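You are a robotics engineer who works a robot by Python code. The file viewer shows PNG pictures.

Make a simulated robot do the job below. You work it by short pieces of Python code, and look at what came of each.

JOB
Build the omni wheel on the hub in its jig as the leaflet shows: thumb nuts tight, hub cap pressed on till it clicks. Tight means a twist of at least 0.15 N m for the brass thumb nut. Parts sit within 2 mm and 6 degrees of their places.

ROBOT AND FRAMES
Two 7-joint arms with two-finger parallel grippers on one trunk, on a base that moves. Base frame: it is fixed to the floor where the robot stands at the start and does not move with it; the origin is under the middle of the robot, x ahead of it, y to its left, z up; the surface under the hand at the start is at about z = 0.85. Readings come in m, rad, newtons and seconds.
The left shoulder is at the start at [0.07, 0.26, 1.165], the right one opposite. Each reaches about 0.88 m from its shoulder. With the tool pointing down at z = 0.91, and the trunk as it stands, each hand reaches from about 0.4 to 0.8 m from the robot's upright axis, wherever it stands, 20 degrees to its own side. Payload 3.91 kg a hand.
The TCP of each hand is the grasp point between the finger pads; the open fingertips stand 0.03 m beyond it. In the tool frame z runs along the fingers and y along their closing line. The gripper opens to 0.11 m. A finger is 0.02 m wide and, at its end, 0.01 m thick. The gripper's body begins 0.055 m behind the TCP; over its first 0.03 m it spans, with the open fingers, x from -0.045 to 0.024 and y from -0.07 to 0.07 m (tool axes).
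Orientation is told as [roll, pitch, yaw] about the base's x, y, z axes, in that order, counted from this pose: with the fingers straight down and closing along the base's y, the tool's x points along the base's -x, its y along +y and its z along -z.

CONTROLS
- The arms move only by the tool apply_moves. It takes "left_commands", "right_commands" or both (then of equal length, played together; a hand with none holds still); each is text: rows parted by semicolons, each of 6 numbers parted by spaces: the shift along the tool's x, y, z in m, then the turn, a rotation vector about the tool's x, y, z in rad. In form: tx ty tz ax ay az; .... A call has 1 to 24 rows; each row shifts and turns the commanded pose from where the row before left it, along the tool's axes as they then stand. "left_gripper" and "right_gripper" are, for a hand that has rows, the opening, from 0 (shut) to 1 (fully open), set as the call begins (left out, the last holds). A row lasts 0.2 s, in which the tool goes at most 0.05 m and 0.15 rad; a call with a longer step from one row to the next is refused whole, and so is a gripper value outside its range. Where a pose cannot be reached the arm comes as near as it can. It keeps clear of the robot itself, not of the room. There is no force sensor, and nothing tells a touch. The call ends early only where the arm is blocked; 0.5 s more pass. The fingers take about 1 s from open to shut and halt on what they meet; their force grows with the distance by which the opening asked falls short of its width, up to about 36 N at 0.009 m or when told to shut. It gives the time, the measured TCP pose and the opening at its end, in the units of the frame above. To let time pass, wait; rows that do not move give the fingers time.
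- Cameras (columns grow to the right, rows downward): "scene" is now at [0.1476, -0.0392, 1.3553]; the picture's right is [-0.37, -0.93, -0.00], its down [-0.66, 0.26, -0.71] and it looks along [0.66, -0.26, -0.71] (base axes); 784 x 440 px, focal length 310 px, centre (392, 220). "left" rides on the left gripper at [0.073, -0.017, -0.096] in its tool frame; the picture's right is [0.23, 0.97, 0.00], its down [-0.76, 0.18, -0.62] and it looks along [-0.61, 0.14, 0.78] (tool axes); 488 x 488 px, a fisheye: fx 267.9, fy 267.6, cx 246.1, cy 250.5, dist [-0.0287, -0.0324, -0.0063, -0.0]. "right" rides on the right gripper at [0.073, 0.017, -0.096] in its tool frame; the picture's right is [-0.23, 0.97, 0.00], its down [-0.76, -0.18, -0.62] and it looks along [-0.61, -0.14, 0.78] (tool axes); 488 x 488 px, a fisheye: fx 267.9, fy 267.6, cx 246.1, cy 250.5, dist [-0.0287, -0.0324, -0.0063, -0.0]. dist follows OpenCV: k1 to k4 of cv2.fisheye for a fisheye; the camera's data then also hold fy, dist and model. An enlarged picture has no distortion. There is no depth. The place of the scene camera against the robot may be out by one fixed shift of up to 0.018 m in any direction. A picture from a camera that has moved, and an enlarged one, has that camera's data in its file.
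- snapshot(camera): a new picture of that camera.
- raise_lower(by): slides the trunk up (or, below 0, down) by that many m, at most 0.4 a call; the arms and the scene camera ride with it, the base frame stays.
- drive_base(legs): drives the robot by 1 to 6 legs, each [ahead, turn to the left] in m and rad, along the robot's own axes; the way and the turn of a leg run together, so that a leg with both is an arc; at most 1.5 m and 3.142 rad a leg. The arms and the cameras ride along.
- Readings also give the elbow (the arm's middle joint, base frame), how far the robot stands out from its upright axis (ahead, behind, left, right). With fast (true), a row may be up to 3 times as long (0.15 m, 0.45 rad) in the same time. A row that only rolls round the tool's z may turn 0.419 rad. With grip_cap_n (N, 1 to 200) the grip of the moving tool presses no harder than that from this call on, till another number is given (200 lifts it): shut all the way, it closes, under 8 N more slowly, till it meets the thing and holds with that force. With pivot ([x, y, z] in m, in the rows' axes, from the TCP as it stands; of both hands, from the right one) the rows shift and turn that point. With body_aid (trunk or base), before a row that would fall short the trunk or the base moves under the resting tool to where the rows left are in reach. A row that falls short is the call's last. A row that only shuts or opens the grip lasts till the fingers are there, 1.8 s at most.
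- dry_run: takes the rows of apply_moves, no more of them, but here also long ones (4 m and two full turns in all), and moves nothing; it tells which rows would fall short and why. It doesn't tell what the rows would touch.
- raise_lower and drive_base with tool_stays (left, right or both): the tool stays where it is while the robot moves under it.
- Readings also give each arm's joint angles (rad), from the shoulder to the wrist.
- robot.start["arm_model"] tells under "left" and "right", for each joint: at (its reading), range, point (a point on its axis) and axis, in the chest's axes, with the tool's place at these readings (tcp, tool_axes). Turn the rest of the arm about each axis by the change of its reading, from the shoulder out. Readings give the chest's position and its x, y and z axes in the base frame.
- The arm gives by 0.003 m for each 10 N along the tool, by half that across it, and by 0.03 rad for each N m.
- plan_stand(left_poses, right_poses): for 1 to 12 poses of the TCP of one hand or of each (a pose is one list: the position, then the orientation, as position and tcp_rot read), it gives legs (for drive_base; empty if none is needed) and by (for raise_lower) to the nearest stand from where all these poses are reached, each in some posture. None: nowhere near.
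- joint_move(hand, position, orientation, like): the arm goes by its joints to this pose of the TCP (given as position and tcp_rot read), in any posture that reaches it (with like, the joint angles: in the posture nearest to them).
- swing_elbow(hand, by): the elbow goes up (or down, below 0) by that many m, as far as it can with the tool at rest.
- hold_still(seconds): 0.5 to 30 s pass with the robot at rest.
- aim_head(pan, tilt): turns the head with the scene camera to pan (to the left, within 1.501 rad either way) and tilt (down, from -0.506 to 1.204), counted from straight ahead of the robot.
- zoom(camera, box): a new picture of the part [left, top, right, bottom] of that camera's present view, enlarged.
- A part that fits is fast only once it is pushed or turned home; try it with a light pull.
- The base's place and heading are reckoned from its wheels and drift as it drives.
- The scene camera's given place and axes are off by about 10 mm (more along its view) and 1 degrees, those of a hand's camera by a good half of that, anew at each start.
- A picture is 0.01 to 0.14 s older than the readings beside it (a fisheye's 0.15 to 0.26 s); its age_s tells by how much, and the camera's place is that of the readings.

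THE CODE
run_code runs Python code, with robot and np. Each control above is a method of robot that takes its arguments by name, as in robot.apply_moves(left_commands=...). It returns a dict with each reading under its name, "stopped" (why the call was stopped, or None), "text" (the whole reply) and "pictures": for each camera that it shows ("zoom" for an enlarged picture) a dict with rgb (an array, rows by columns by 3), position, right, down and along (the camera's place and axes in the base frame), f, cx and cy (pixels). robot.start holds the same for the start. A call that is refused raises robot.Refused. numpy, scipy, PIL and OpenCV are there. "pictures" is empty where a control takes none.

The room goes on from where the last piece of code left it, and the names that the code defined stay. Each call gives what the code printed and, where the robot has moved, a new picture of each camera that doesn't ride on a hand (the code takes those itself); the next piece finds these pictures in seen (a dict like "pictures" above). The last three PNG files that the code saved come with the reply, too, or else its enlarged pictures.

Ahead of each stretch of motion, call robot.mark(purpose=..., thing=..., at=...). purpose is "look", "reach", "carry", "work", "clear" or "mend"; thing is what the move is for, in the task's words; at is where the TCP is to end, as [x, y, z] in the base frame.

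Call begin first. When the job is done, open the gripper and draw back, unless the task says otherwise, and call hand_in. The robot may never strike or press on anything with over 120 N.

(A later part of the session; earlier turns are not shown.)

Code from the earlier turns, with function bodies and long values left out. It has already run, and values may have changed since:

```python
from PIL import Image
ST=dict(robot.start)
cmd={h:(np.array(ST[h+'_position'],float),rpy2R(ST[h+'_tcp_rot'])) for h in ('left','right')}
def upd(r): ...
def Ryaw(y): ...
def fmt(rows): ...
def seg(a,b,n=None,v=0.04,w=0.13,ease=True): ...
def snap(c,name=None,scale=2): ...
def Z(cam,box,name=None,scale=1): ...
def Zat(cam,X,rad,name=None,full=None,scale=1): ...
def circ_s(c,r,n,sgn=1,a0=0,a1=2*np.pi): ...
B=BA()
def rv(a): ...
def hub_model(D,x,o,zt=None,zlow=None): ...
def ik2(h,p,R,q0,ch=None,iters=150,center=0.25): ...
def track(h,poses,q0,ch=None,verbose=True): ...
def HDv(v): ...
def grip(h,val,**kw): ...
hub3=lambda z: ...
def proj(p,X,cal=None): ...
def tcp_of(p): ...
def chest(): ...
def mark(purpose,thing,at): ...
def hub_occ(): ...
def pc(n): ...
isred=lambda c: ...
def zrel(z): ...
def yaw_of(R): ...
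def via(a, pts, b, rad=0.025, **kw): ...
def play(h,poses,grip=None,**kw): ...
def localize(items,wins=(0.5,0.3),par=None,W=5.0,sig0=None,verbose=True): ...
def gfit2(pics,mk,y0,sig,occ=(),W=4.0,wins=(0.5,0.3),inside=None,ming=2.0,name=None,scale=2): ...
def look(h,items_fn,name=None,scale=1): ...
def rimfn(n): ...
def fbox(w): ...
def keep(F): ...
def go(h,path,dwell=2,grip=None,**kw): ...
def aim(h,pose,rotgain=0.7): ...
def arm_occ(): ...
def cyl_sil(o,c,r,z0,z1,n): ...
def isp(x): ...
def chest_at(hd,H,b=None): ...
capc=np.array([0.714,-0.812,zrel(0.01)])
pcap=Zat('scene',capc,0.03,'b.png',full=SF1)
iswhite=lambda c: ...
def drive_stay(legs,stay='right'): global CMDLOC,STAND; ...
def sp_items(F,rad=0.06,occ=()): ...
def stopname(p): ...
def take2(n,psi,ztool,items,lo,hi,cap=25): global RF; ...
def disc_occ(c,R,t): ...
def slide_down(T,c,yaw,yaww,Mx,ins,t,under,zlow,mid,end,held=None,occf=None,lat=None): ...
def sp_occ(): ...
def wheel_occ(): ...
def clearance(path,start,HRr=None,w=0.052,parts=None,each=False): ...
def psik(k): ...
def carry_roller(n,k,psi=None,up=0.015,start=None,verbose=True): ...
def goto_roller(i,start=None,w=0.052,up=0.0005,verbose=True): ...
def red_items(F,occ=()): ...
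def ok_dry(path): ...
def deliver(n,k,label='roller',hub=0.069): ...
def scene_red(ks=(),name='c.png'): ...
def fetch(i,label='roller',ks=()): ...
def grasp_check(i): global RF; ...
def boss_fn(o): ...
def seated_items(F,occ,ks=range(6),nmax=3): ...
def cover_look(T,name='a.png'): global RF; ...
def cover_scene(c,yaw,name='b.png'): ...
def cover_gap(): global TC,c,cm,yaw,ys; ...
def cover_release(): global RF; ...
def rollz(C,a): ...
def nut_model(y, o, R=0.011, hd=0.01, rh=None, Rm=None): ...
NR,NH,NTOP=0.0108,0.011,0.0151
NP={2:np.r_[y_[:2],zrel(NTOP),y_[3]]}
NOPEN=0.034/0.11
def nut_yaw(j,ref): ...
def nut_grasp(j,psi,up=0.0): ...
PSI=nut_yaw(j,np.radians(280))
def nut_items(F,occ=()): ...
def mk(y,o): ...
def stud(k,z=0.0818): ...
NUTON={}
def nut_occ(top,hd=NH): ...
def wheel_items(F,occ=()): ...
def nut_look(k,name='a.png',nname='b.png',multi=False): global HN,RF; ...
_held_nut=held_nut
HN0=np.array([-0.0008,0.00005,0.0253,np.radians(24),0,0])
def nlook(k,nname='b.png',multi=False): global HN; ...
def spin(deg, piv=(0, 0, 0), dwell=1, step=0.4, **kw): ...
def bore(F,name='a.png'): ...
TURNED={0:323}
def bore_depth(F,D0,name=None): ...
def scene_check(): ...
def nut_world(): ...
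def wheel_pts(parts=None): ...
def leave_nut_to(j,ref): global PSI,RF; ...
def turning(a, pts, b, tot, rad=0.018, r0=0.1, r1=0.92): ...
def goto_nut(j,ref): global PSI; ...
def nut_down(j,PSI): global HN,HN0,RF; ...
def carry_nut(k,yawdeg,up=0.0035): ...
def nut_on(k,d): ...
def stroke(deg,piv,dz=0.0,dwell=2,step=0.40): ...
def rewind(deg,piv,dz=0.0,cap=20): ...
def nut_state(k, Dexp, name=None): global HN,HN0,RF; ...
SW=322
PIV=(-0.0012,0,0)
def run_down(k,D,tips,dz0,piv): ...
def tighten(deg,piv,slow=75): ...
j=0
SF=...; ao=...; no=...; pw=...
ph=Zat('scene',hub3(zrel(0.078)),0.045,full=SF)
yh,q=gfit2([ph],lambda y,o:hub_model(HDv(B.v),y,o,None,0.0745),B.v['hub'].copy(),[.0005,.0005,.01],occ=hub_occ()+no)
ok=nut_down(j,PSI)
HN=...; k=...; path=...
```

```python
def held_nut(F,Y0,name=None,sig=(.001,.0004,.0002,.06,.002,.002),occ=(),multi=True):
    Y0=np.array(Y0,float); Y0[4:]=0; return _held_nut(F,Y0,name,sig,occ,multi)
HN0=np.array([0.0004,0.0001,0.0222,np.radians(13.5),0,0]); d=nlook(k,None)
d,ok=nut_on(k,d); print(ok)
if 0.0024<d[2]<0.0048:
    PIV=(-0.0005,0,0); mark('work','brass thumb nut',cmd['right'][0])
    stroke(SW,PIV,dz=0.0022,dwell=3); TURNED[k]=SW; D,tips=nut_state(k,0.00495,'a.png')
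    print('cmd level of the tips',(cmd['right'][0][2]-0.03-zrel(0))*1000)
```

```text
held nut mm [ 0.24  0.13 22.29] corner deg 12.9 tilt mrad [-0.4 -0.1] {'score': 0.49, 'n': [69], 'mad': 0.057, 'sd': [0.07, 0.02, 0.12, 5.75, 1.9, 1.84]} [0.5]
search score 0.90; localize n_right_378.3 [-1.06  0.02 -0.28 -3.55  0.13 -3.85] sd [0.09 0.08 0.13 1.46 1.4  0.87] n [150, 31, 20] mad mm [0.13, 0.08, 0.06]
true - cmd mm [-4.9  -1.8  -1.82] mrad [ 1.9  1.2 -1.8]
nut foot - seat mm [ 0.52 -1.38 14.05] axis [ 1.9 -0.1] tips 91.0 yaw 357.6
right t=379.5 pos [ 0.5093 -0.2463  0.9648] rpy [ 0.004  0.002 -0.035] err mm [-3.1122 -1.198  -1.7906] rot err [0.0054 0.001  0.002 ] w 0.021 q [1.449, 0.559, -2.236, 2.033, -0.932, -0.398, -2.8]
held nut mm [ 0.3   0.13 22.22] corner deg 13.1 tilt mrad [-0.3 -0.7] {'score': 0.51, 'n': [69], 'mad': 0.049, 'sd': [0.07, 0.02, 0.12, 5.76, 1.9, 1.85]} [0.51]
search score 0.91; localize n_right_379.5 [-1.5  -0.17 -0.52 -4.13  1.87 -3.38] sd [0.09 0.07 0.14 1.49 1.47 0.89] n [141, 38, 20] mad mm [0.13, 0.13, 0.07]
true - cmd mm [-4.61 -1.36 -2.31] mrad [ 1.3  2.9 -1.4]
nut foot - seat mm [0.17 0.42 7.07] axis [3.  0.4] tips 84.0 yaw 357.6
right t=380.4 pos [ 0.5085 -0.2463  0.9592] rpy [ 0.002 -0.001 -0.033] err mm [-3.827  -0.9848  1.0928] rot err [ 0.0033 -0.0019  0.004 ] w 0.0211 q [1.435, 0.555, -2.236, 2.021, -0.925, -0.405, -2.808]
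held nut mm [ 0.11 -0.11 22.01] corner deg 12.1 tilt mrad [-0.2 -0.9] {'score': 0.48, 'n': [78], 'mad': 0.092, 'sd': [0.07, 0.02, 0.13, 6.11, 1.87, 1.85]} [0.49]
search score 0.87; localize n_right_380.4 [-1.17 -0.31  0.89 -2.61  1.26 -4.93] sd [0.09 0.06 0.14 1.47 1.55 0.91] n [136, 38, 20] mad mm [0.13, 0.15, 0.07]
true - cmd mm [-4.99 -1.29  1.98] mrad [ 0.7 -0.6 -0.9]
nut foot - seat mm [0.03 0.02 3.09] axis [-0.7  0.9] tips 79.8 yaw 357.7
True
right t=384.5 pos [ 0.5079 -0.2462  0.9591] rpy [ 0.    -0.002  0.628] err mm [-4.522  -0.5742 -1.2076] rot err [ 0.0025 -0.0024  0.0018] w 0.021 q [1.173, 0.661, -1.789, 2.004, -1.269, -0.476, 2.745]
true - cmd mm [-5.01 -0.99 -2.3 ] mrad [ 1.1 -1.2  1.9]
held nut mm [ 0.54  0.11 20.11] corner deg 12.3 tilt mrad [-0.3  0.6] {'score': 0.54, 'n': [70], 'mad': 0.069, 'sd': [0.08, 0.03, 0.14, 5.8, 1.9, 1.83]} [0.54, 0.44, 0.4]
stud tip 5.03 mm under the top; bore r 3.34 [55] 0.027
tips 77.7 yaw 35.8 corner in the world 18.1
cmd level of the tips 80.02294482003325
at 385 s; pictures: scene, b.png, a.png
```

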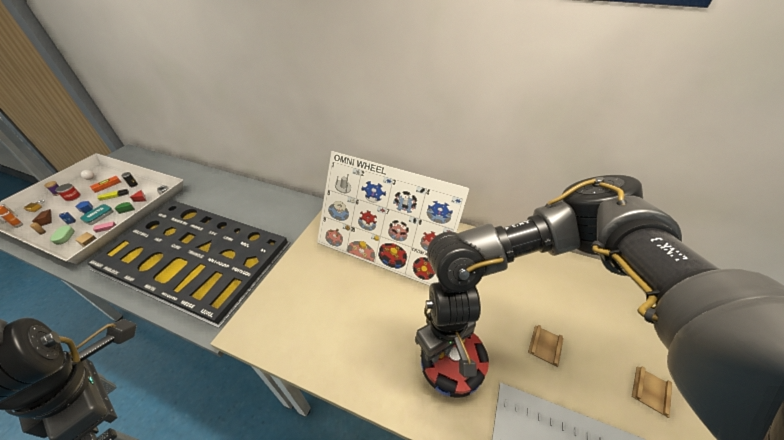

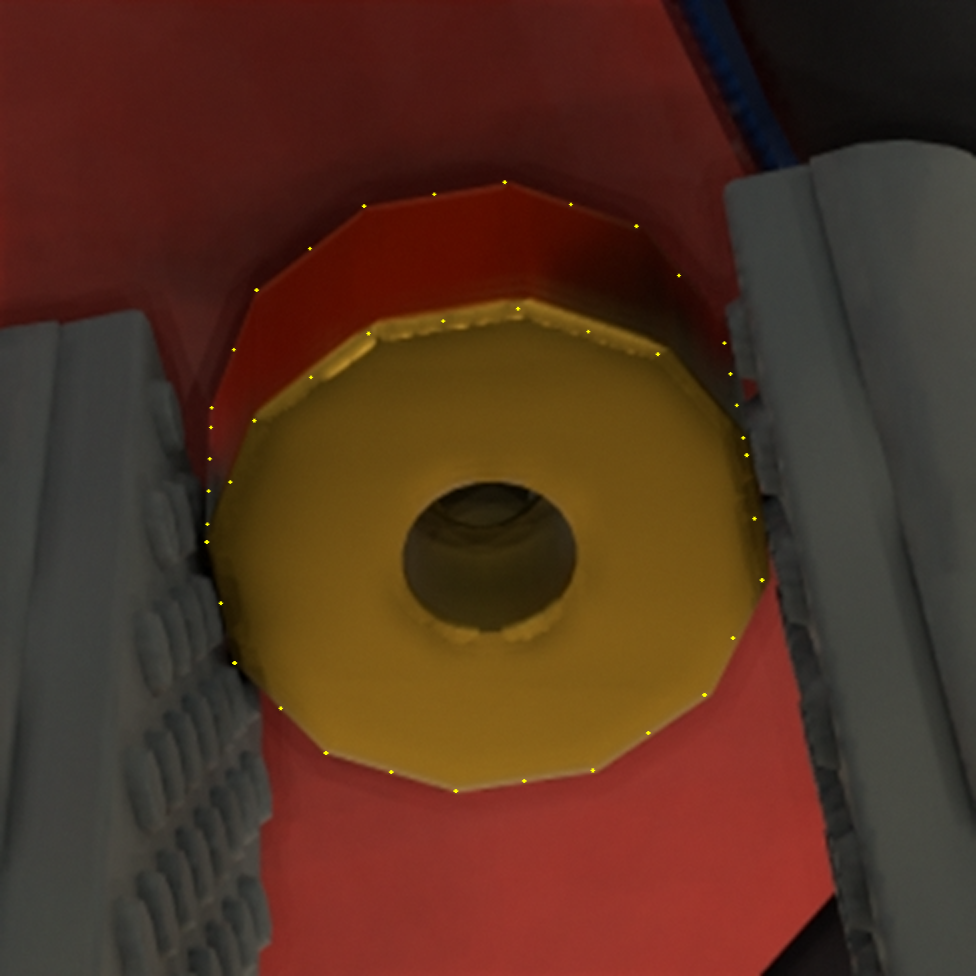

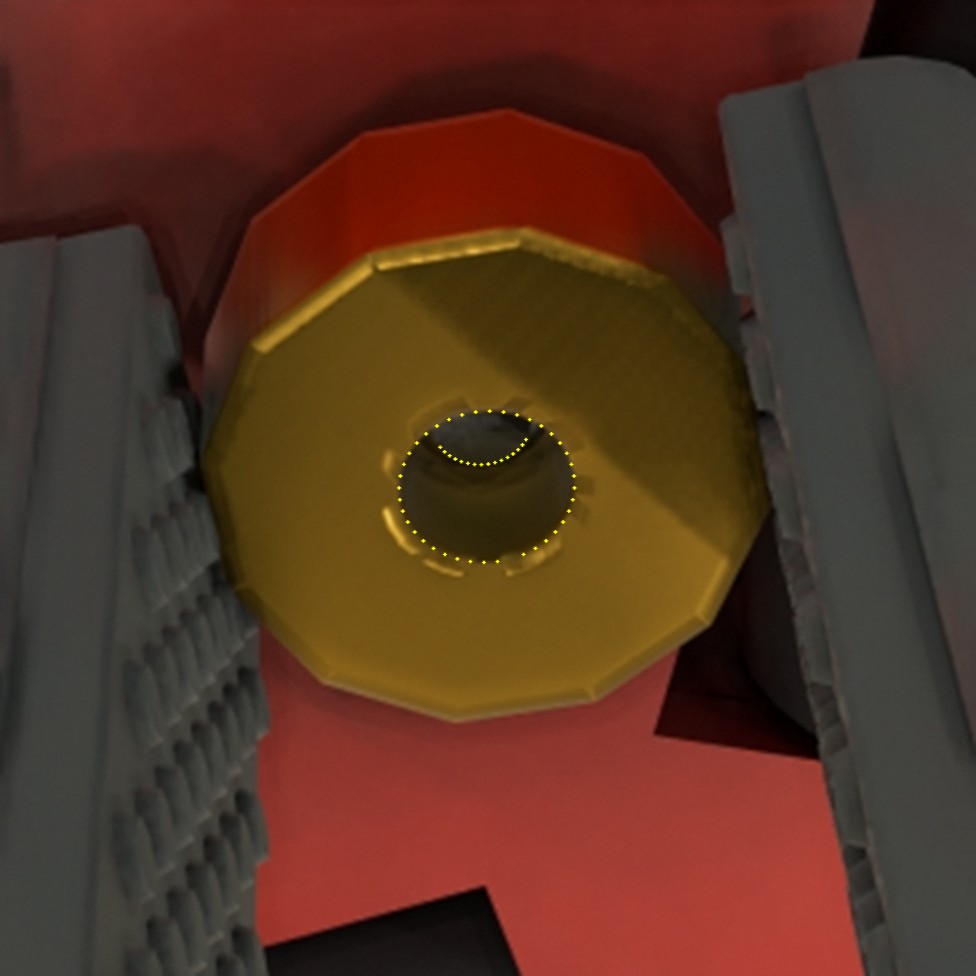

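```python
p_,C=cmd['right']; play('right',[(p_+[0,0,0.0022],C),(p_+[0,0,0.0022],C)],grip=0.024/0.11)
a=np.radians(-SW); n=int(np.ceil(abs(a)/0.40+1.2)); w=np.ones(n); w[0]=0.25; w[-1]=0.55; piv=np.array(PIV)
r=robot.apply_moves(right_commands=fmt(np.array([[0,0,0,0,0,a*x/w.sum()] for x in w])),right_gripper=0.029/0.11,pivot=list(PIV)); upd(r); p_,C=cmd['right']; Q=C@rv(np.array([0,0,a])); cmd['right']=(p_+C@piv-Q@piv,Q)
grip('right',0,grip_cap_n=20)
stroke(SW,PIV,dwell=2); TURNED[k]+=SW; D,tips=nut_state(k,D-SW/360*0.001,'a.png')
if abs(D-0.00413)<0.0003:
    D,tips,ok=run_down(k,D,tips,0.001 if tips<0.0786 else 0.0,PIV); print(D,tips,ok,TURNED)
```

```text
right t=385.7 pos [ 0.5098 -0.2459  0.9616] rpy [0.    0.001 0.632] err mm [-2.6211 -0.2798 -0.9076] rot err [0.0008 0.     0.0058] w 0.0263 q [1.192, 0.658, -1.819, 2.004, -1.248, -0.471, 2.744]
right t=390.4 pos [ 0.5079 -0.2461  0.961 ] rpy [ 0.001  0.001 -0.032] err mm [-4.4281 -0.786  -1.5072] rot err [0.0024 0.0002 0.005 ] w 0.0207 q [1.419, 0.567, -2.197, 2.028, -0.963, -0.408, -2.806]
right t=393.9 pos [ 0.5084 -0.2471  0.9612] rpy [-0.004  0.004  0.629] err mm [-4.0247 -1.4756 -1.3076] rot err [-0.0042  0.0001  0.0028] w 0.0208 q [1.199, 0.653, -1.829, 2.005, -1.248, -0.468, 2.758]
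true - cmd mm [-5.72 -1.43 -2.2 ] mrad [-4.4 -0.1 43.8]
held nut mm [-0.81  0.1  24.26] corner deg 13.0 tilt mrad [-0. -0.] {'score': 0.51, 'n': [65], 'mad': 0.073, 'sd': [0.1, 0.03, 0.17, 6.27, 1.9, 1.85]} [0.51, 0.49, 0.42]
stud tip 4.12 mm under the top; bore r 3.37 [54] 0.022
tips 80.0 yaw 38.2 corner in the world 21.2
right t=394.7 pos [ 0.5091 -0.2449  0.9598] rpy [ 0.003 -0.002  0.629] err mm [-3.3182  0.7223 -2.7076] rot err [ 0.005  -0.0007  0.0028] w 0.0285 q [1.196, 0.658, -1.826, 2.007, -1.237, -0.469, 2.749]
right t=399.3 pos [ 0.5092 -0.2457  0.9609] rpy [ 0.    -0.001 -0.031] err mm [-3.1269 -0.3898 -1.6072] rot err [ 0.0013 -0.0018  0.006 ] w 0.02 q [1.433, 0.559, -2.215, 2.03, -0.953, -0.407, -2.8]
right t=402.7 pos [ 0.5093 -0.2464  0.9609] rpy [-0.002  0.002  0.628] err mm [-3.1226 -0.7783 -1.6076] rot err [-0.0014 -0.0003  0.0018] w 0.0196 q [1.208, 0.651, -1.84, 2.005, -1.239, -0.463, 2.758]
true - cmd mm [-5.16 -1.03 -2.26] mrad [-3.1  0.9 42.2]
held nut mm [ 0.22  0.1  24.24] corner deg 23.4 tilt mrad [-0.4  0.3] {'score': 0.55, 'n': [54], 'mad': 0.038, 'sd': [0.08, 0.03, 0.14, 5.72, 1.9, 1.79]} [0.43, 0.55, 0.43]
stud tip 3.15 mm under the top; bore r 3.35 [55] 0.02
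tips 80.0 yaw 38.1 corner in the world 1.5
right t=403.5 pos [ 0.5098 -0.2457  0.9625] rpy [0.004 0.    0.627] err mm [-2.6206 -0.0798 -0.0076] rot err [0.0046 0.0015 0.0008] w 0.0288 q [1.206, 0.658, -1.836, 2.009, -1.23, -0.463, 2.751]
right t=408.2 pos [ 0.51   -0.2454  0.9619] rpy [-0.001 -0.003 -0.029] err mm [-2.3261 -0.0922 -0.6072] rot err [ 0.0002 -0.0038  0.008 ] w 0.0196 q [1.436, 0.559, -2.213, 2.035, -0.958, -0.407, -2.796]
right t=411.6 pos [ 0.5087 -0.2461  0.9612] rpy [0.    0.    0.629] err mm [-3.7217 -0.4765 -1.3076] rot err [ 0.0013 -0.0008  0.0028] w 0.0195 q [1.171, 0.663, -1.782, 2.004, -1.276, -0.475, 2.744]
true - cmd mm [-5.08 -1.05 -1.74] mrad [-1.  -0.  35.6]
held nut mm [ 0.08  0.07 26.36] corner deg 13.3 tilt mrad [0.1 0.6] {'score': 0.49, 'n': [53], 'mad': 0.035, 'sd': [0.1, 0.03, 0.17, 6.48, 1.89, 1.84]} [0.44, 0.48, 0.49]
stud tip 2.26 mm under the top; bore r 3.37 [55] 0.024
tips 80.5 yaw 37.8 corner in the world 21.0
0.0022646007956662385 0.08048103224344016 True {0: 1589, 2: 1544, 1: 1288}
at 412 s; pictures: scene, a.png
```

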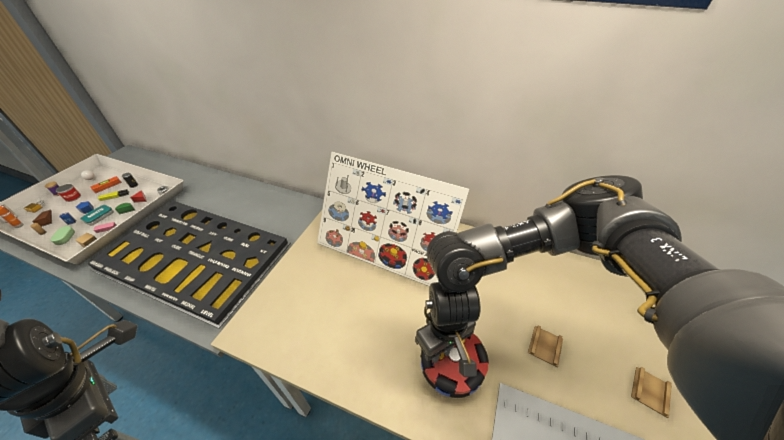

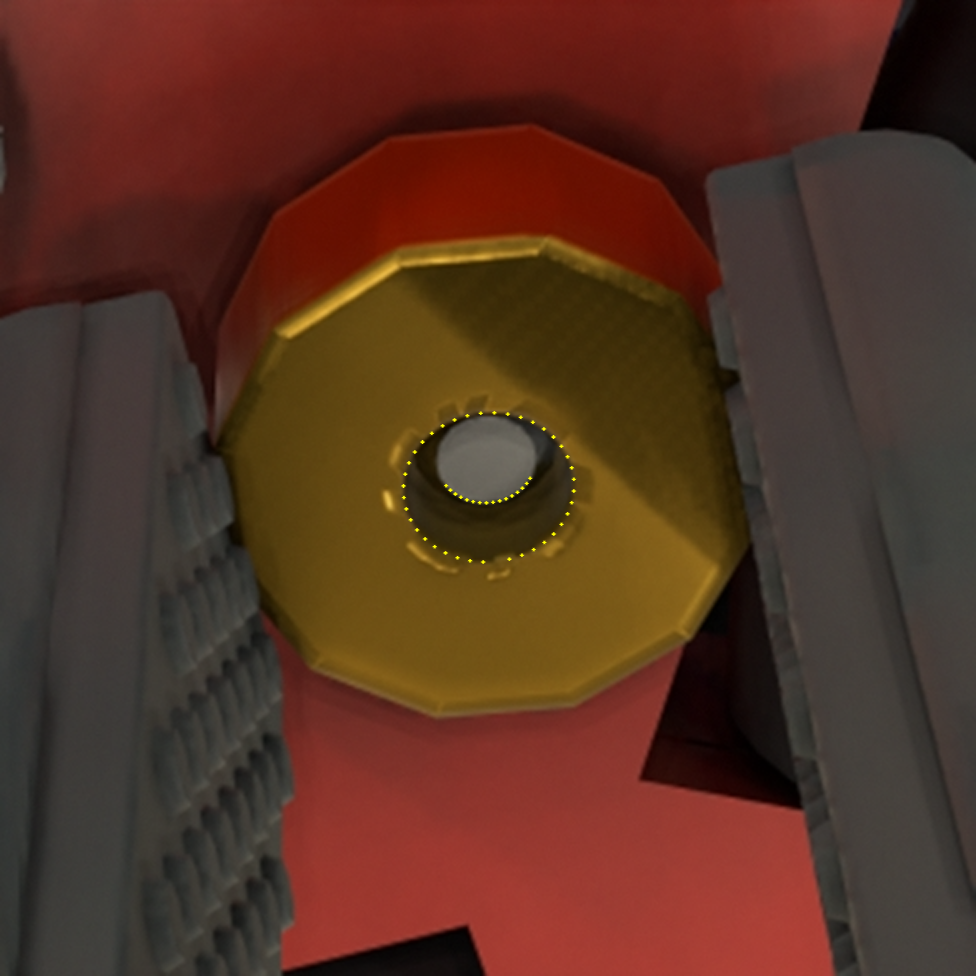

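```python
rewind(315,PIV,-0.0013,cap=36); D,tips=nut_state(k,D,'a.png')
tighten(240,PIV); TURNED[k]+=240; D,tips=nut_state(k,0.0018,'b.png')
spin(16,PIV,dwell=3,step=0.1); TURNED[k]+=16; D,tips=nut_state(k,0.0018,'c.png')
```

```text
right t=412.4 pos [ 0.509  -0.2459  0.9611] rpy [0.    0.    0.629] err mm [-3.4211 -0.2774 -1.4076] rot err [ 0.0013 -0.0008  0.0028] w 0.0284 q [1.169, 0.663, -1.78, 2.004, -1.276, -0.475, 2.744]
right t=416.9 pos [ 0.5091 -0.2458  0.9606] rpy [ 0.    -0.001 -0.153] err mm [-3.2324 -0.5485 -0.6071] rot err [ 0.0012 -0.0018  0.0062] w 0.0191 q [1.442, 0.553, -2.231, 2.028, -0.937, -0.401, -2.681]
true - cmd mm [-4.62 -1.44 -1.98] mrad [-0.7  0.6  4.7]
held nut mm [ 0.7   0.06 24.17] corner deg 23.6 tilt mrad [ 0.2 -0.5] {'score': 0.57, 'n': [49], 'mad': 0.072, 'sd': [0.09, 0.03, 0.16, 6.46, 1.9, 1.81]} [0.47, 0.57, 0.47]
stud tip 2.21 mm under the top; bore r 3.33 [56] 0.017
tips 78.9 yaw 351.0 corner in the world 14.5
right t=420.6 pos [ 0.5092 -0.2463  0.961 ] rpy [0.001 0.    1.936] err mm [-3.8041 -0.5004 -0.2074] rot err [0.001  0.0001 0.0008] w 0.0193 q [1.223, 0.653, -1.868, 2.007, -1.211, -0.459, 1.449]
true - cmd mm [-5.8  -0.94 -1.64] mrad [ 1.   0.1 -3.6]
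held nut mm [ 0.32  0.06 24.82] corner deg 33.4 tilt mrad [-0.2  0.2] {'score': 0.64, 'n': [58], 'mad': 0.039, 'sd': [0.08, 0.03, 0.14, 5.69, 1.88, 1.81]} [0.48, 0.64, 0.5]
stud tip 1.79 mm under the top; bore r 3.35 [50] 0.019
tips 79.3 yaw 110.5 corner in the world 23.9
right t=422.1 pos [ 0.5081 -0.2439  0.9599] rpy [0.002 0.002 1.667] err mm [-4.7612  1.9334 -1.3075] rot err [-0.0008  0.001   0.011 ] w 0.0201 q [1.208, 0.653, -1.841, 2.005, -1.236, -0.466, 1.717]
true - cmd mm [-5.7   0.23 -1.6 ] mrad [-1.4 -0.2 13.4]
held nut mm [ 0.37 -0.06 26.58] corner deg 42.1 tilt mrad [-0.4  0.6] {'score': 0.55, 'n': [54], 'mad': 0.079, 'sd': [0.09, 0.03, 0.16, 6.35, 1.92, 1.83]} [0.42, 0.59, 0.51]
stud tip 1.74 mm under the top; bore r 3.40 [52] 0.023
tips 79.3 yaw 95.5 corner in the world 17.6
at 422 s; pictures: scene, a.png, b.png, c.png
```

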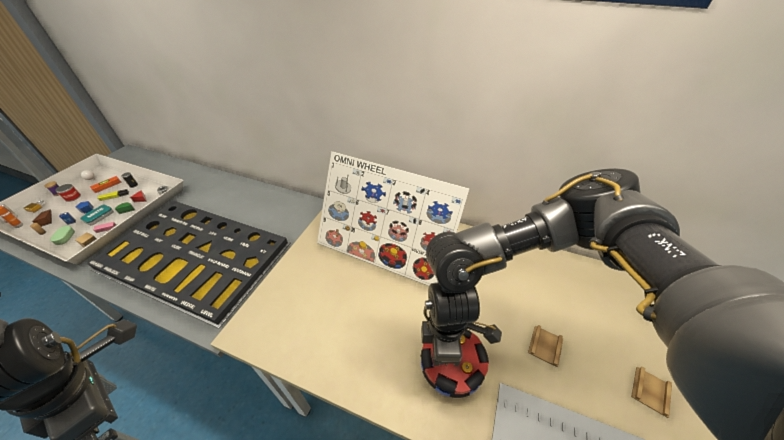

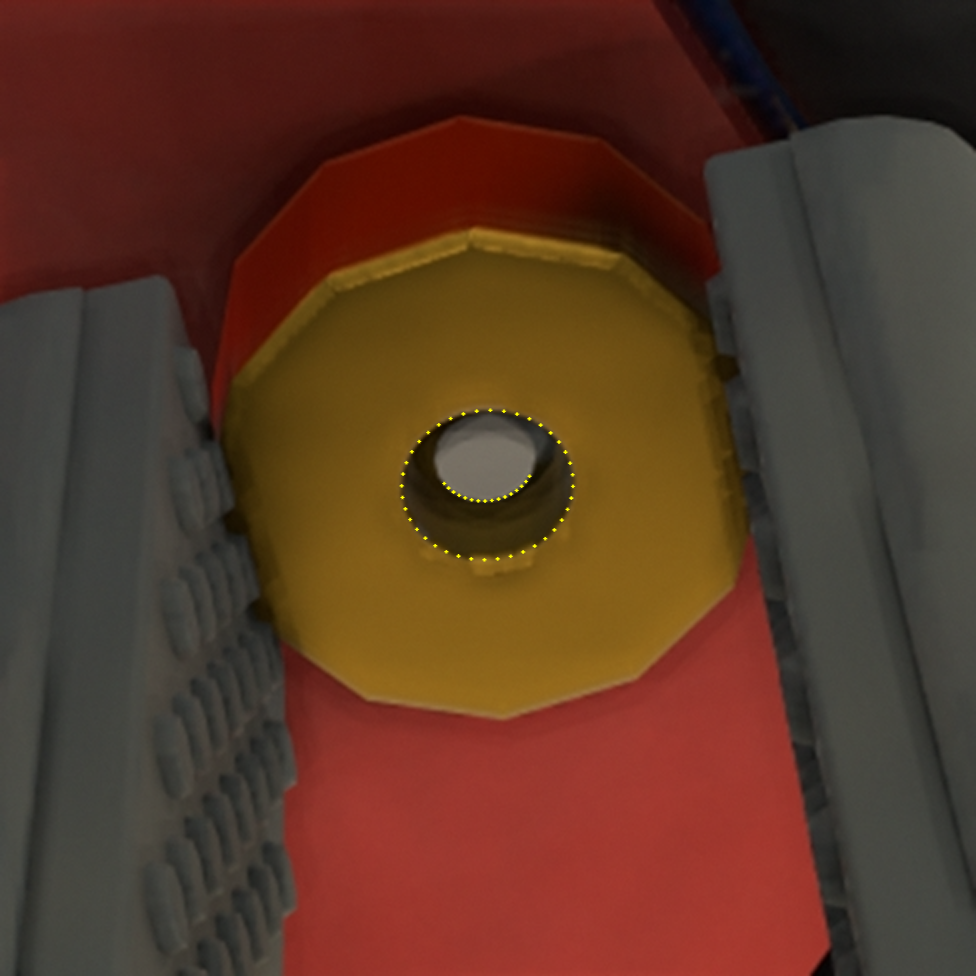

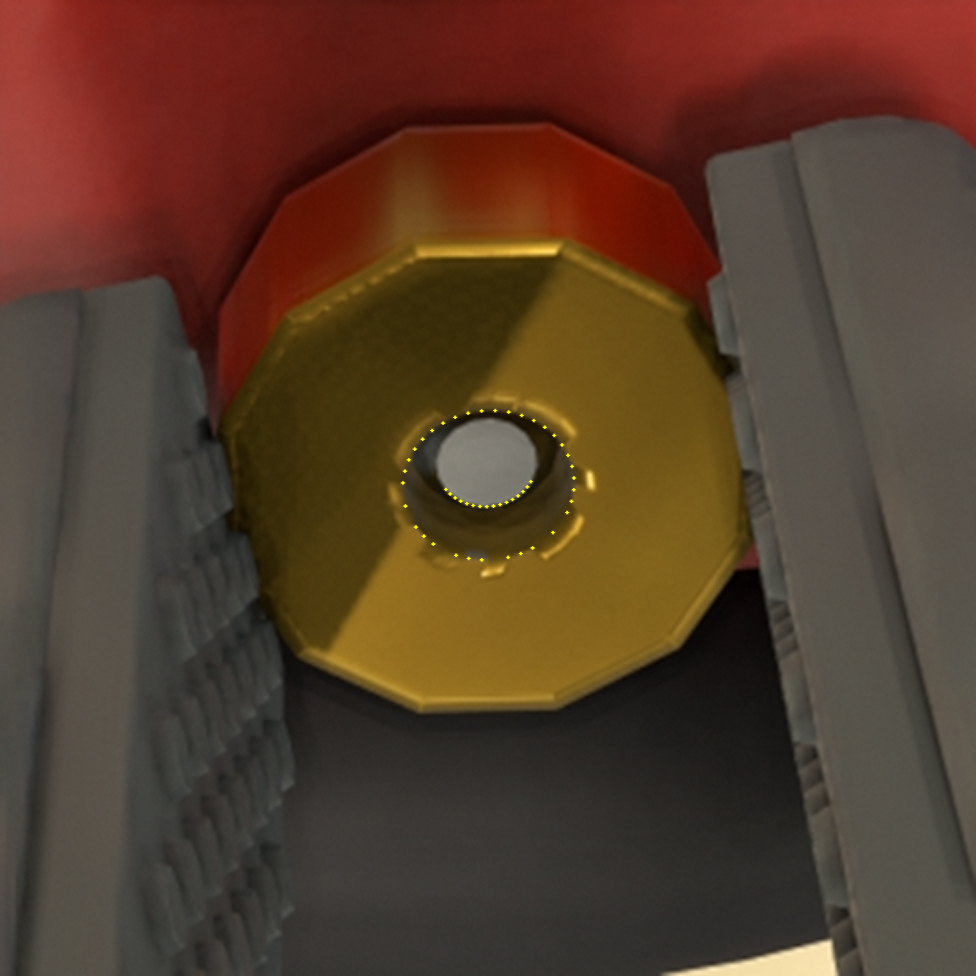

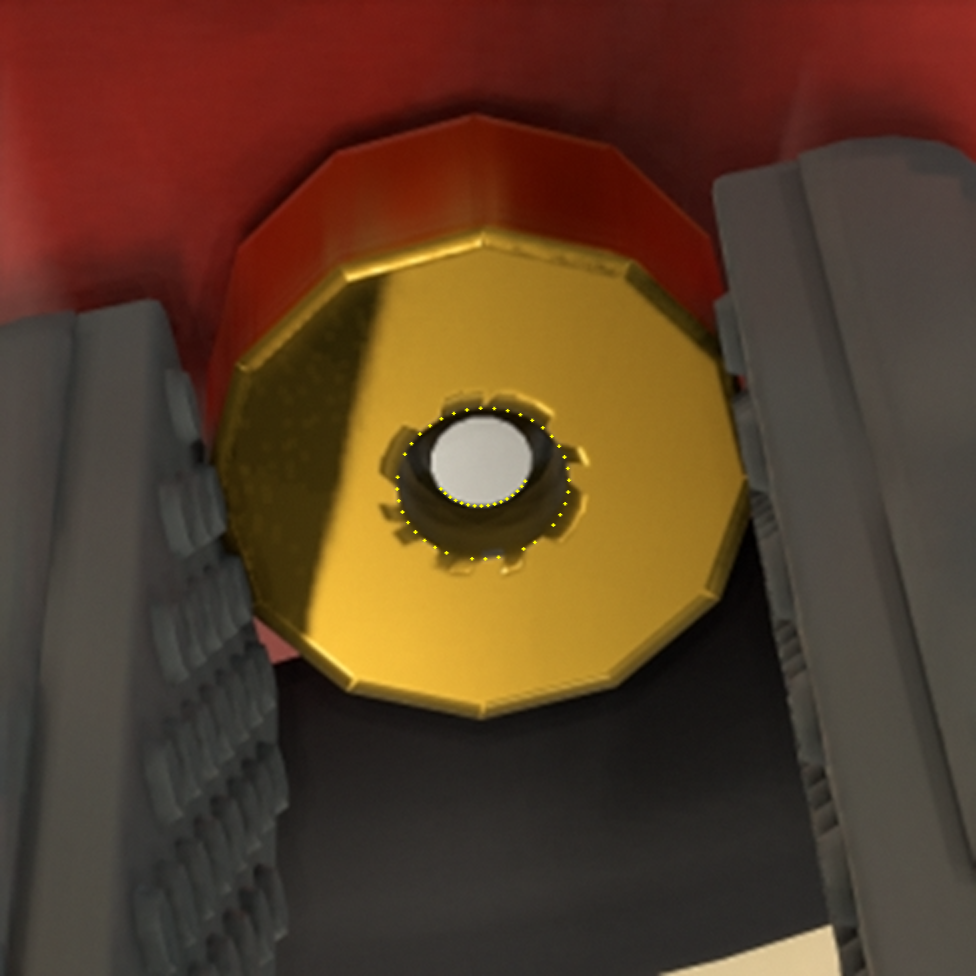

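```python
NUTON[1]=stud(1,0.0838)
SF=snap('scene'); pcap2=Zat('scene',capc,0.03,'b.png',full=SF)
def cap_model(y,o,f=0.0015):
    # y: x, y, z of the rim, radius, height
    c=np.array(y[:3]); a=np.arctan2(o[1]-c[1],o[0]-c[0]); el=np.arctan2(o[2]-c[2],np.hypot(o[0]-c[0],o[1]-c[1]))
    L=[circ_s(c,y[3],20,1,a-1.35,a+1.35),cyl_sil(o,c,y[3],c[2]+0.2*y[4],c[2]+0.75*y[4],5),circ_s(c+[0,0,y[4]-f+f*np.cos(el)],y[3]-f+f*np.sin(el),24,1,a+np.pi-1.35,a+np.pi+1.35)]
    return np.vstack([l[0] for l in L]),np.vstack([l[1] for l in L])
y,q=gfit2([pcap],lambda y,o:cap_model([y[0],y[1],zrel(0),y[2],y[3]],o),[0.714,-0.812,0.018,0.019],[.003,.003,.001,.002],W=5.0,name='a.png',scale=1); print(y,q); CAP=y.copy()
Z('scene',[340,240,450,292],'c.png',2)
```

```text
[ 0.715  -0.8154  0.0185  0.0189] {'score': 0.83, 'n': [53], 'mad': 0.074, 'sd': [0.04, 0.05, 0.04, 0.1]}
at 422 s; pictures: b.png, a.png, c.png
```

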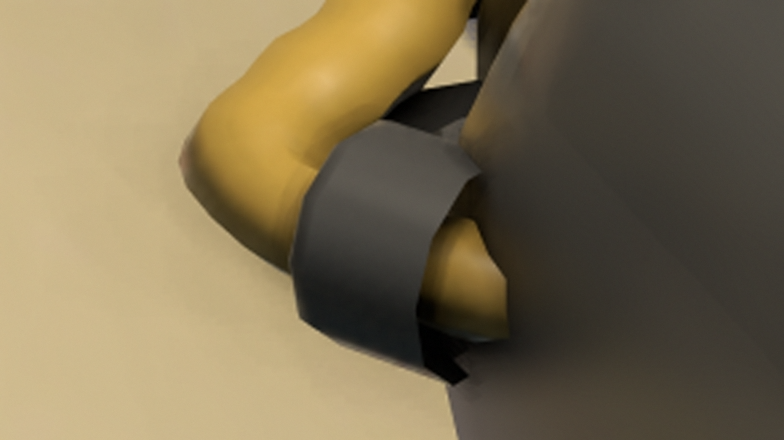

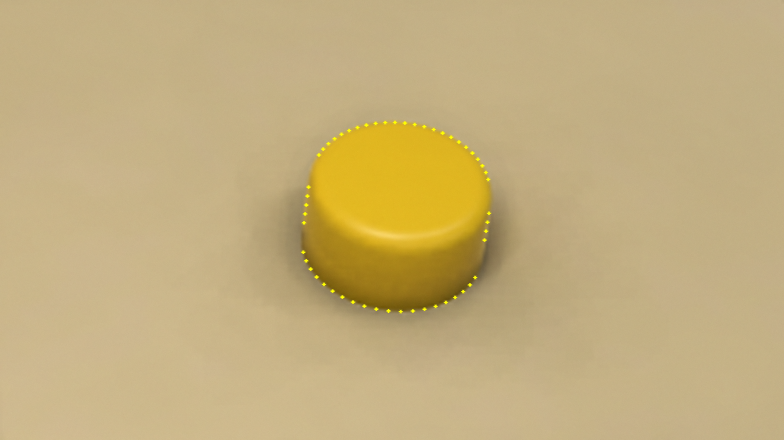

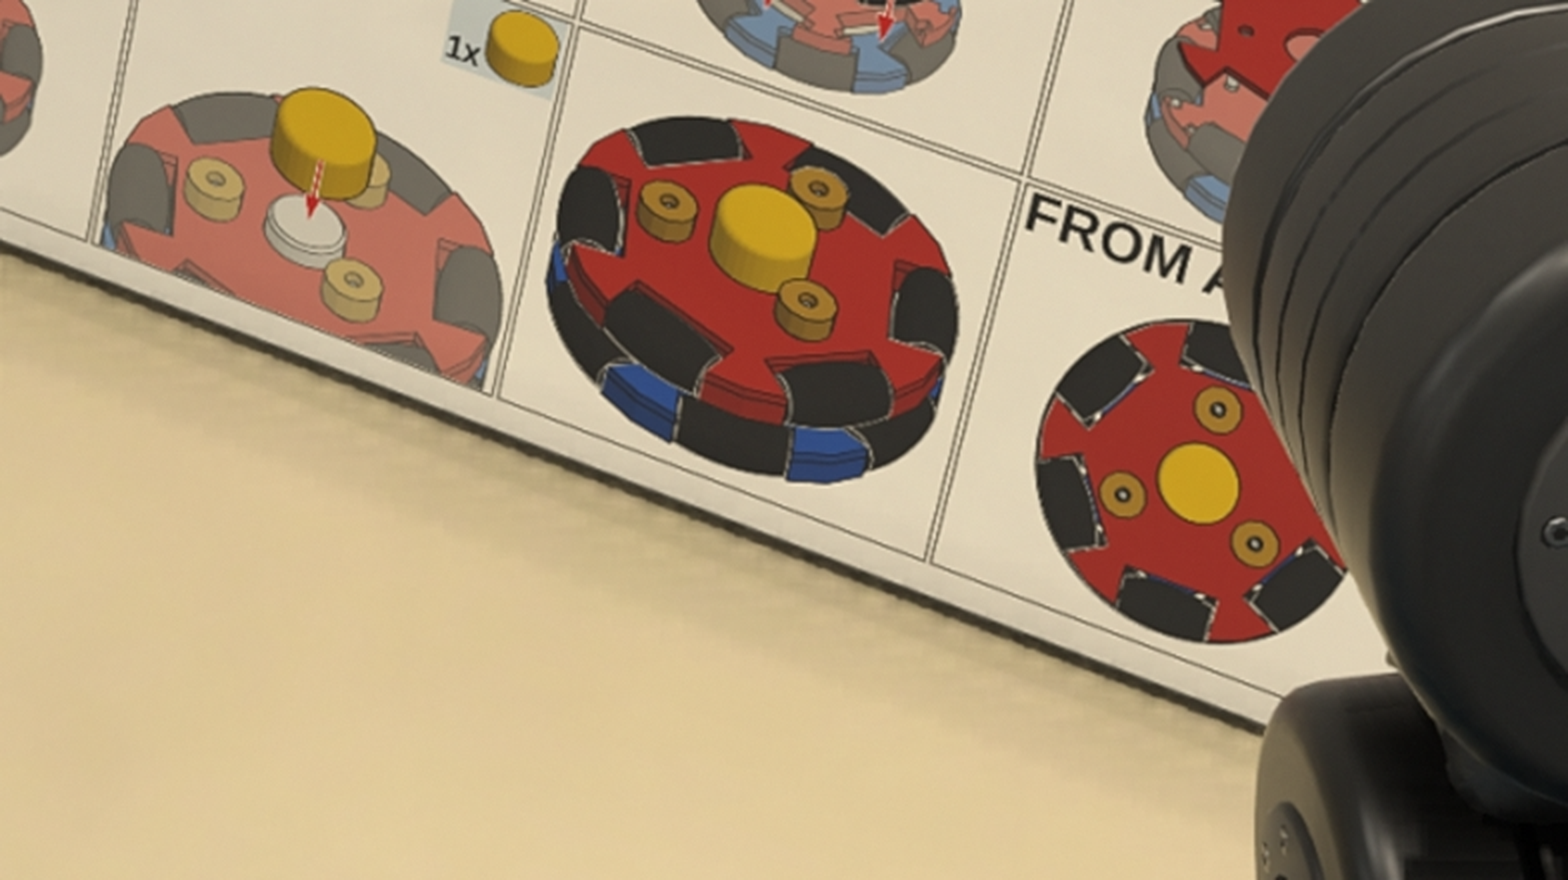

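```python
import inspect
S=snap('scene','scene.png',2)
print(S['position'],S['along'])
capc=np.r_[CAP[:2],zrel(0.01)]
print(proj(S,np.array([capc,hub3(zrel(0.078))])))
print(ST.keys() if hasattr(ST,'keys') else ST)
```

```text
[ 0.2028 -0.1794  1.6135] [ 0.7036  0.0858 -0.7054]
[[649.988  312.3559]
 [455.4619 354.0239]]
dict_keys(['stopped', 'text', 'clock', 'left_position', 'left_tcp_rot', 'left_grip_width', 'left_joint angles', 'left_elbow', 'right_position', 'right_tcp_rot', 'right_grip_width', 'right_joint angles', 'right_elbow', 'trunk travel left (down, up)', 'robot x, y, heading', 'stands out', 'chest position', 'chest axes', 'head pan, tilt', 'pictures', 'arm_model', 'left hand out of reach, approached as far as the arm can', "left joints allow a turn about the tool's z of", "right joints allow a turn about the tool's z of"])
at 422 s; pictures: scene.png
```

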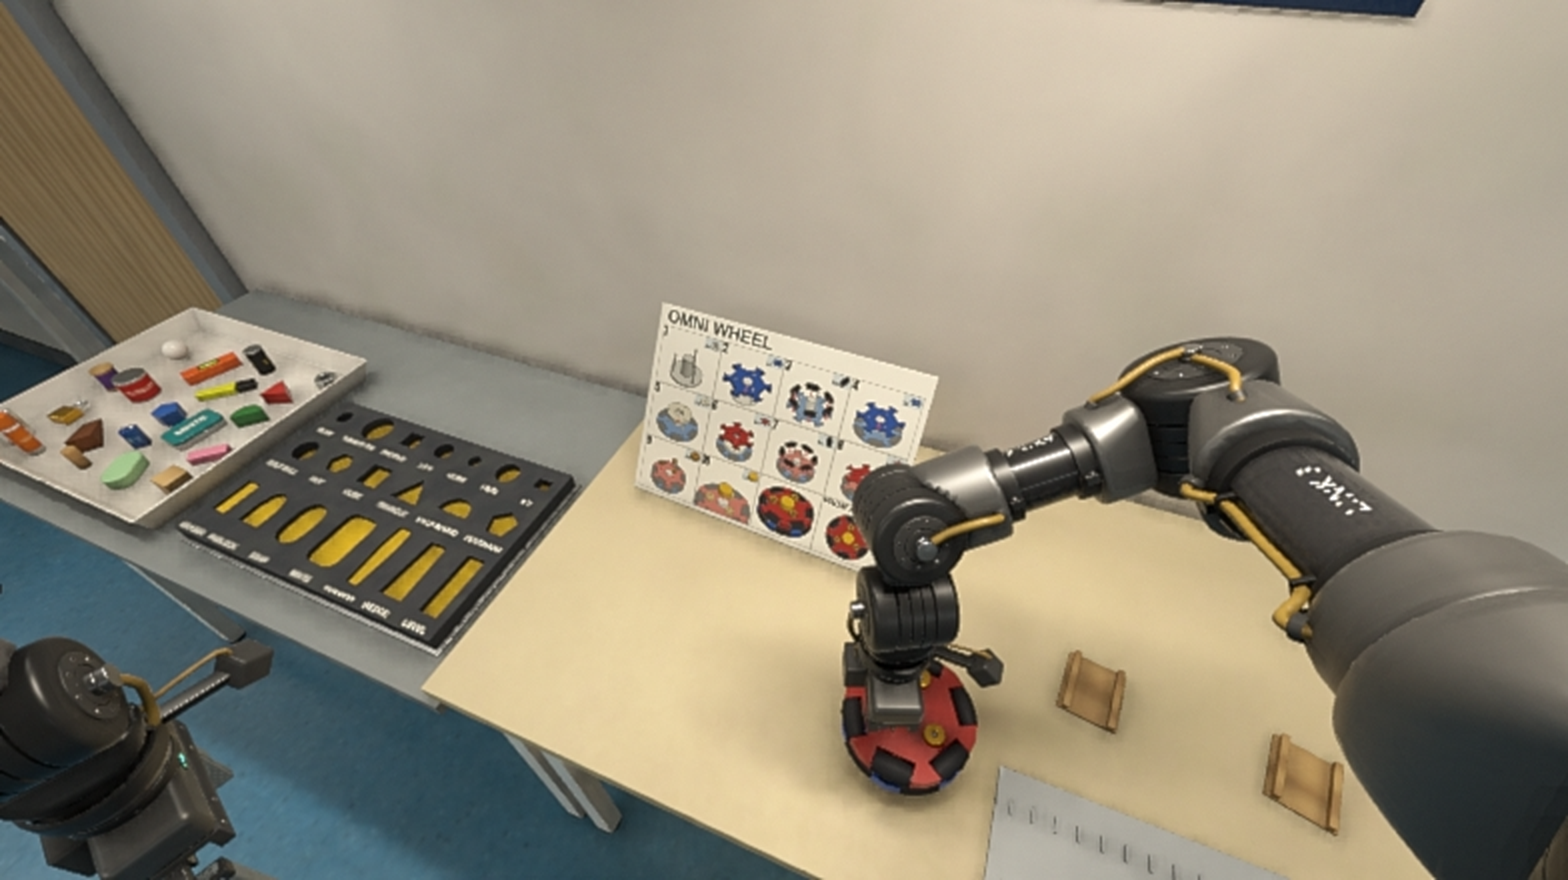

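```python
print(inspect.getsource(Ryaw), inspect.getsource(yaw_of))
YC=np.radians(101)
hov=aim('right',(np.r_[CAP[:2],zrel(0.100)+0.03],Ryaw(YC)))
c0=cmd['right']
path=via(c0,[c0[0]+[0,0,0.05],hov[0]+[-0.03,0.08,0.03]],hov,rad=0.025)
print(len(path),np.round([p for p,R in path],3))
print(ok_dry(path))
print(clearance(path,c0,None,0.056,each=True)[:8])
q0=ST['right_joint angles']
q,_,_=track('right',path,q0)
c,Rc=chest(); print(c)
for dz in(0.04,0.05,0.06):
    ch=(c-[0,0,dz],Rc)
    p2=seg((hov[0]-[0,0,dz],hov[1]),(np.r_[hov[0][:2],zrel(0.011)+0.03],hov[1]),n=5)
    q2,_,_=track('right',p2,q,ch)
    p3=via(p2[-1],[p2[-1][0]+[0,0,0.11],hub3(zrel(0.135)+0.03)],(hub3(zrel(0.085)+0.03),Ryaw(YC)))
    track('right',p3,q2,ch)
```

```text
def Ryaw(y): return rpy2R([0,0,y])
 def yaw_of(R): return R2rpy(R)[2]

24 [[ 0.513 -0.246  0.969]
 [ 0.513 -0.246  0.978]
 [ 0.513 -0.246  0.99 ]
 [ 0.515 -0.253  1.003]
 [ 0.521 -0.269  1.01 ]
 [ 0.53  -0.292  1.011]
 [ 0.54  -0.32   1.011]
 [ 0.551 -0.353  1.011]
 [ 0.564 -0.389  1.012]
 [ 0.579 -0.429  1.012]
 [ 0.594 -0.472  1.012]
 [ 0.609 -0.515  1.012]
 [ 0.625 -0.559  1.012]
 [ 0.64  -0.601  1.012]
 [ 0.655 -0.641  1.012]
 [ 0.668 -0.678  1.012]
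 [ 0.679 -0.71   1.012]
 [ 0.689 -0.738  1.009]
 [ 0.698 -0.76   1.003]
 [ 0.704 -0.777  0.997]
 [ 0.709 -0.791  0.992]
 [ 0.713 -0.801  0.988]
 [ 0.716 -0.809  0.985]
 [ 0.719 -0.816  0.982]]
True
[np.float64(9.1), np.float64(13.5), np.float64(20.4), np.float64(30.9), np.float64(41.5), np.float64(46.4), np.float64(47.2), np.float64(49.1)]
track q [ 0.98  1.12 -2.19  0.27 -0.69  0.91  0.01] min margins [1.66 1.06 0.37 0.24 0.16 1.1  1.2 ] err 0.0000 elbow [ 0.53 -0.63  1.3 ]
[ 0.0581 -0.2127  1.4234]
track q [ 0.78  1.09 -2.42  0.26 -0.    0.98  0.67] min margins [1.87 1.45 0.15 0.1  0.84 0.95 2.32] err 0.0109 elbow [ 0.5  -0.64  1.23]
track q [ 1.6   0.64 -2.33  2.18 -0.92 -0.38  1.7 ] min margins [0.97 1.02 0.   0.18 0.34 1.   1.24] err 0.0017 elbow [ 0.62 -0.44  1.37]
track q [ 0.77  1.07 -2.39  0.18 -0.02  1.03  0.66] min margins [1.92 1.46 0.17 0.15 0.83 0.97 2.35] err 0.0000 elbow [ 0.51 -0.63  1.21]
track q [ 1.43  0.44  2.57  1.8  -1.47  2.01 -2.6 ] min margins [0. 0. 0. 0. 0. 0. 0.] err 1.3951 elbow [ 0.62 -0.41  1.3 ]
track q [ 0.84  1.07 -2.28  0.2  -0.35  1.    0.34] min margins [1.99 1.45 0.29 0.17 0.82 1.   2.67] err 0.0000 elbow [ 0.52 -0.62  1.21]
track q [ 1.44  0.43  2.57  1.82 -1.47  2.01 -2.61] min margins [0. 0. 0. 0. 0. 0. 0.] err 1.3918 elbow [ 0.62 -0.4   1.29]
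at 422 s; pictures: scene
```

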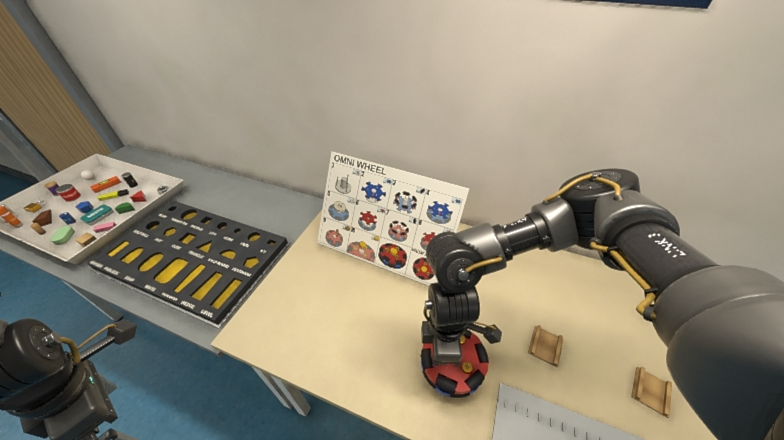

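```python
print(np.round(ST['right_joint angles'],2), ST['trunk travel left (down, up)'])
am=robot.start['arm_model']['right']; print([j['range'] for j in am['joints']] if 'joints' in am else am)
def track2(poses,q,ch):
    worst=np.full(7,9.); we=0
    for p,R in poses:
        q,err,mg,el=ik2('right',p,R,q,ch,25); worst=np.minimum(worst,mg); we=max(we,err)
    print('  q',np.round(q,2),'margins',np.round(worst,2),'err %.4f'%we,np.round(el,2)); return q
hov=aim('right',(np.r_[CAP[:2],1.012],Ryaw(YC)))
path=via(c0,[c0[0]+[0,0,0.052]],hov,rad=0.03)
q=track2(path,np.array(q0),(c,Rc))
for dz in(0.05,0.06,0.07,0.08,0.09):
    print(dz); ch=(c-[0,0,dz],Rc)
    p2=seg((hov[0]-[0,0,dz],hov[1]),(np.r_[hov[0][:2],zrel(0.011)+0.03],hov[1]),n=5)
    q2=track2(p2,q,ch)
    p3=via(p2[-1],[p2[-1][0]+[0,0,0.10],hub3(zrel(0.11)+0.03)],(hub3(zrel(0.085)+0.03),Ryaw(YC)))
    track2(p3,q2,ch)
```

```text
[ 1.21  0.65 -1.84  2.   -1.24 -0.47  1.72] [-0.934, 0.006]
{'at': [-0.19356, 2.44556, -0.06056, 1.934, -0.90426, 0.67125, 2.23716], 'range': [[-1.15192, 2.96706], [-0.40143, 2.56563], [-2.56563, 2.56563], [0.03491, 2.51327], [-1.46608, 1.46608], [-2.00713, 2.00713], [-3.00197, 3.00197]], 'point': [[0.0699, -0.1875, 0.0001], [0.0699, -0.2599, 0.0001], [0.0866, -0.3326, 0.0856], [0.1558, -0.5039, 0.278], [0.3695, -0.4802, 0.1853], [0.3995, -0.5181, 0.1247], [0.3995, -0.518, 0.0697]], 'axis': [[0.0, -1.0, 0.0002], [-0.9814, 0.0, 0.1922], [0.1475, -0.6411, 0.7532], [0.1824, 0.7661, 0.6163], [0.4832, -0.6157, 0.6224], [0.7858, 0.6185, 0.0018], [0.0017, 0.0008, -1.0]], 'slides': [False, False, False, False, False, False, False], 'tcp': [0.3998, -0.5179, -0.0653], 'tool_axes': [[-1.0, -0.0006, -0.0017], [-0.0006, 1.0, 0.0008], [0.0017, 0.0008, -1.0]]}
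  q [ 1.18  1.2  -2.22  0.43 -0.84  0.79 -0.1 ] margins [1.46 1.01 0.35 0.35 0.37 1.22 1.18] err 0.0000 [ 0.53 -0.64  1.35]
0.05
  q [ 0.76  1.07 -2.4   0.18 -0.    1.03  0.67] margins [1.83 1.38 0.16 0.15 0.7  0.98 2.33] err 0.0001 [ 0.5  -0.63  1.21]
  q [ 1.51  0.71 -2.13  2.2  -1.09 -0.38  1.71] margins [1.38 1.02 0.22 0.24 0.28 1.03 1.27] err 0.0000 [ 0.62 -0.46  1.34]
0.06
  q [ 0.88  1.1  -2.34  0.29 -0.3   0.96  0.38] margins [1.83 1.37 0.23 0.25 0.69 1.04 2.62] err 0.0000 [ 0.52 -0.63  1.23]
  q [ 1.54  0.71 -2.14  2.22 -1.09 -0.36  1.73] margins [1.35 1.01 0.26 0.24 0.26 1.07 1.25] err 0.0000 [ 0.62 -0.46  1.34]
0.07
  q [ 0.94  1.12 -2.3   0.33 -0.43  0.93  0.26] margins [1.82 1.37 0.26 0.29 0.68 1.08 2.74] err 0.0000 [ 0.52 -0.63  1.23]
  q [ 1.58  0.71 -2.15  2.24 -1.1  -0.34  1.75] margins [1.31 1.   0.28 0.22 0.23 1.1  1.23] err 0.0000 [ 0.62 -0.46  1.34]
0.08
  q [ 0.99  1.14 -2.28  0.35 -0.54  0.9   0.17] margins [1.81 1.37 0.29 0.32 0.67 1.11 2.84] err 0.0000 [ 0.53 -0.63  1.23]
  q [ 1.61  0.71 -2.16  2.26 -1.1  -0.32  1.77] margins [1.28 0.99 0.3  0.2  0.19 1.13 1.21] err 0.0000 [ 0.62 -0.46  1.34]
0.09
  q [ 1.04  1.16 -2.26  0.38 -0.62  0.87  0.09] margins [1.81 1.37 0.31 0.34 0.66 1.14 2.91] err 0.0000 [ 0.53 -0.64  1.23]
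  q [ 1.64  0.71 -2.16  2.28 -1.11 -0.3   1.79] margins [1.23 0.98 0.32 0.18 0.16 1.16 1.19] err 0.0000 [ 0.62 -0.46  1.34]
at 422 s; pictures: none, as the robot has not moved
```

```python
print(ok_dry(path), clearance(path,c0,None,0.056))
WCAP=0.056
mark('clear','brass thumb nut',c0[0])
r=grip('right',WCAP/0.11)
mark('reach','hub cap',np.r_[CAP[:2],zrel(0.011)+0.03])
r=go('right',path,dwell=1)
print(r['stopped'], np.round(ST['right_joint angles'],2))
F=snap('right','r.png',2)
```

```text
True (np.float64(9.2), 0, 23)
right t=422.9 pos [ 0.5083 -0.2437  0.9598] rpy [-0.001  0.001  1.659] err mm [-4.5606  2.1328 -1.4075] rot err [ 0.0004 -0.0019  0.003 ] w 0.0561 q [1.206, 0.653, -1.84, 2.004, -1.236, -0.466, 1.726]
right t=427.9 pos [ 0.7182 -0.8148  1.0126] rpy [0.002 0.001 1.763] err mm [-0.4934  1.1421 -1.5143] rot err [0.0019 0.0017 0.0021] w 0.0561 q [1.173, 1.201, -2.189, 0.41, -0.867, 0.78, -0.133]
None [ 1.17  1.2  -2.19  0.41 -0.87  0.78 -0.13]
at 428 s; pictures: scene, r.png
```

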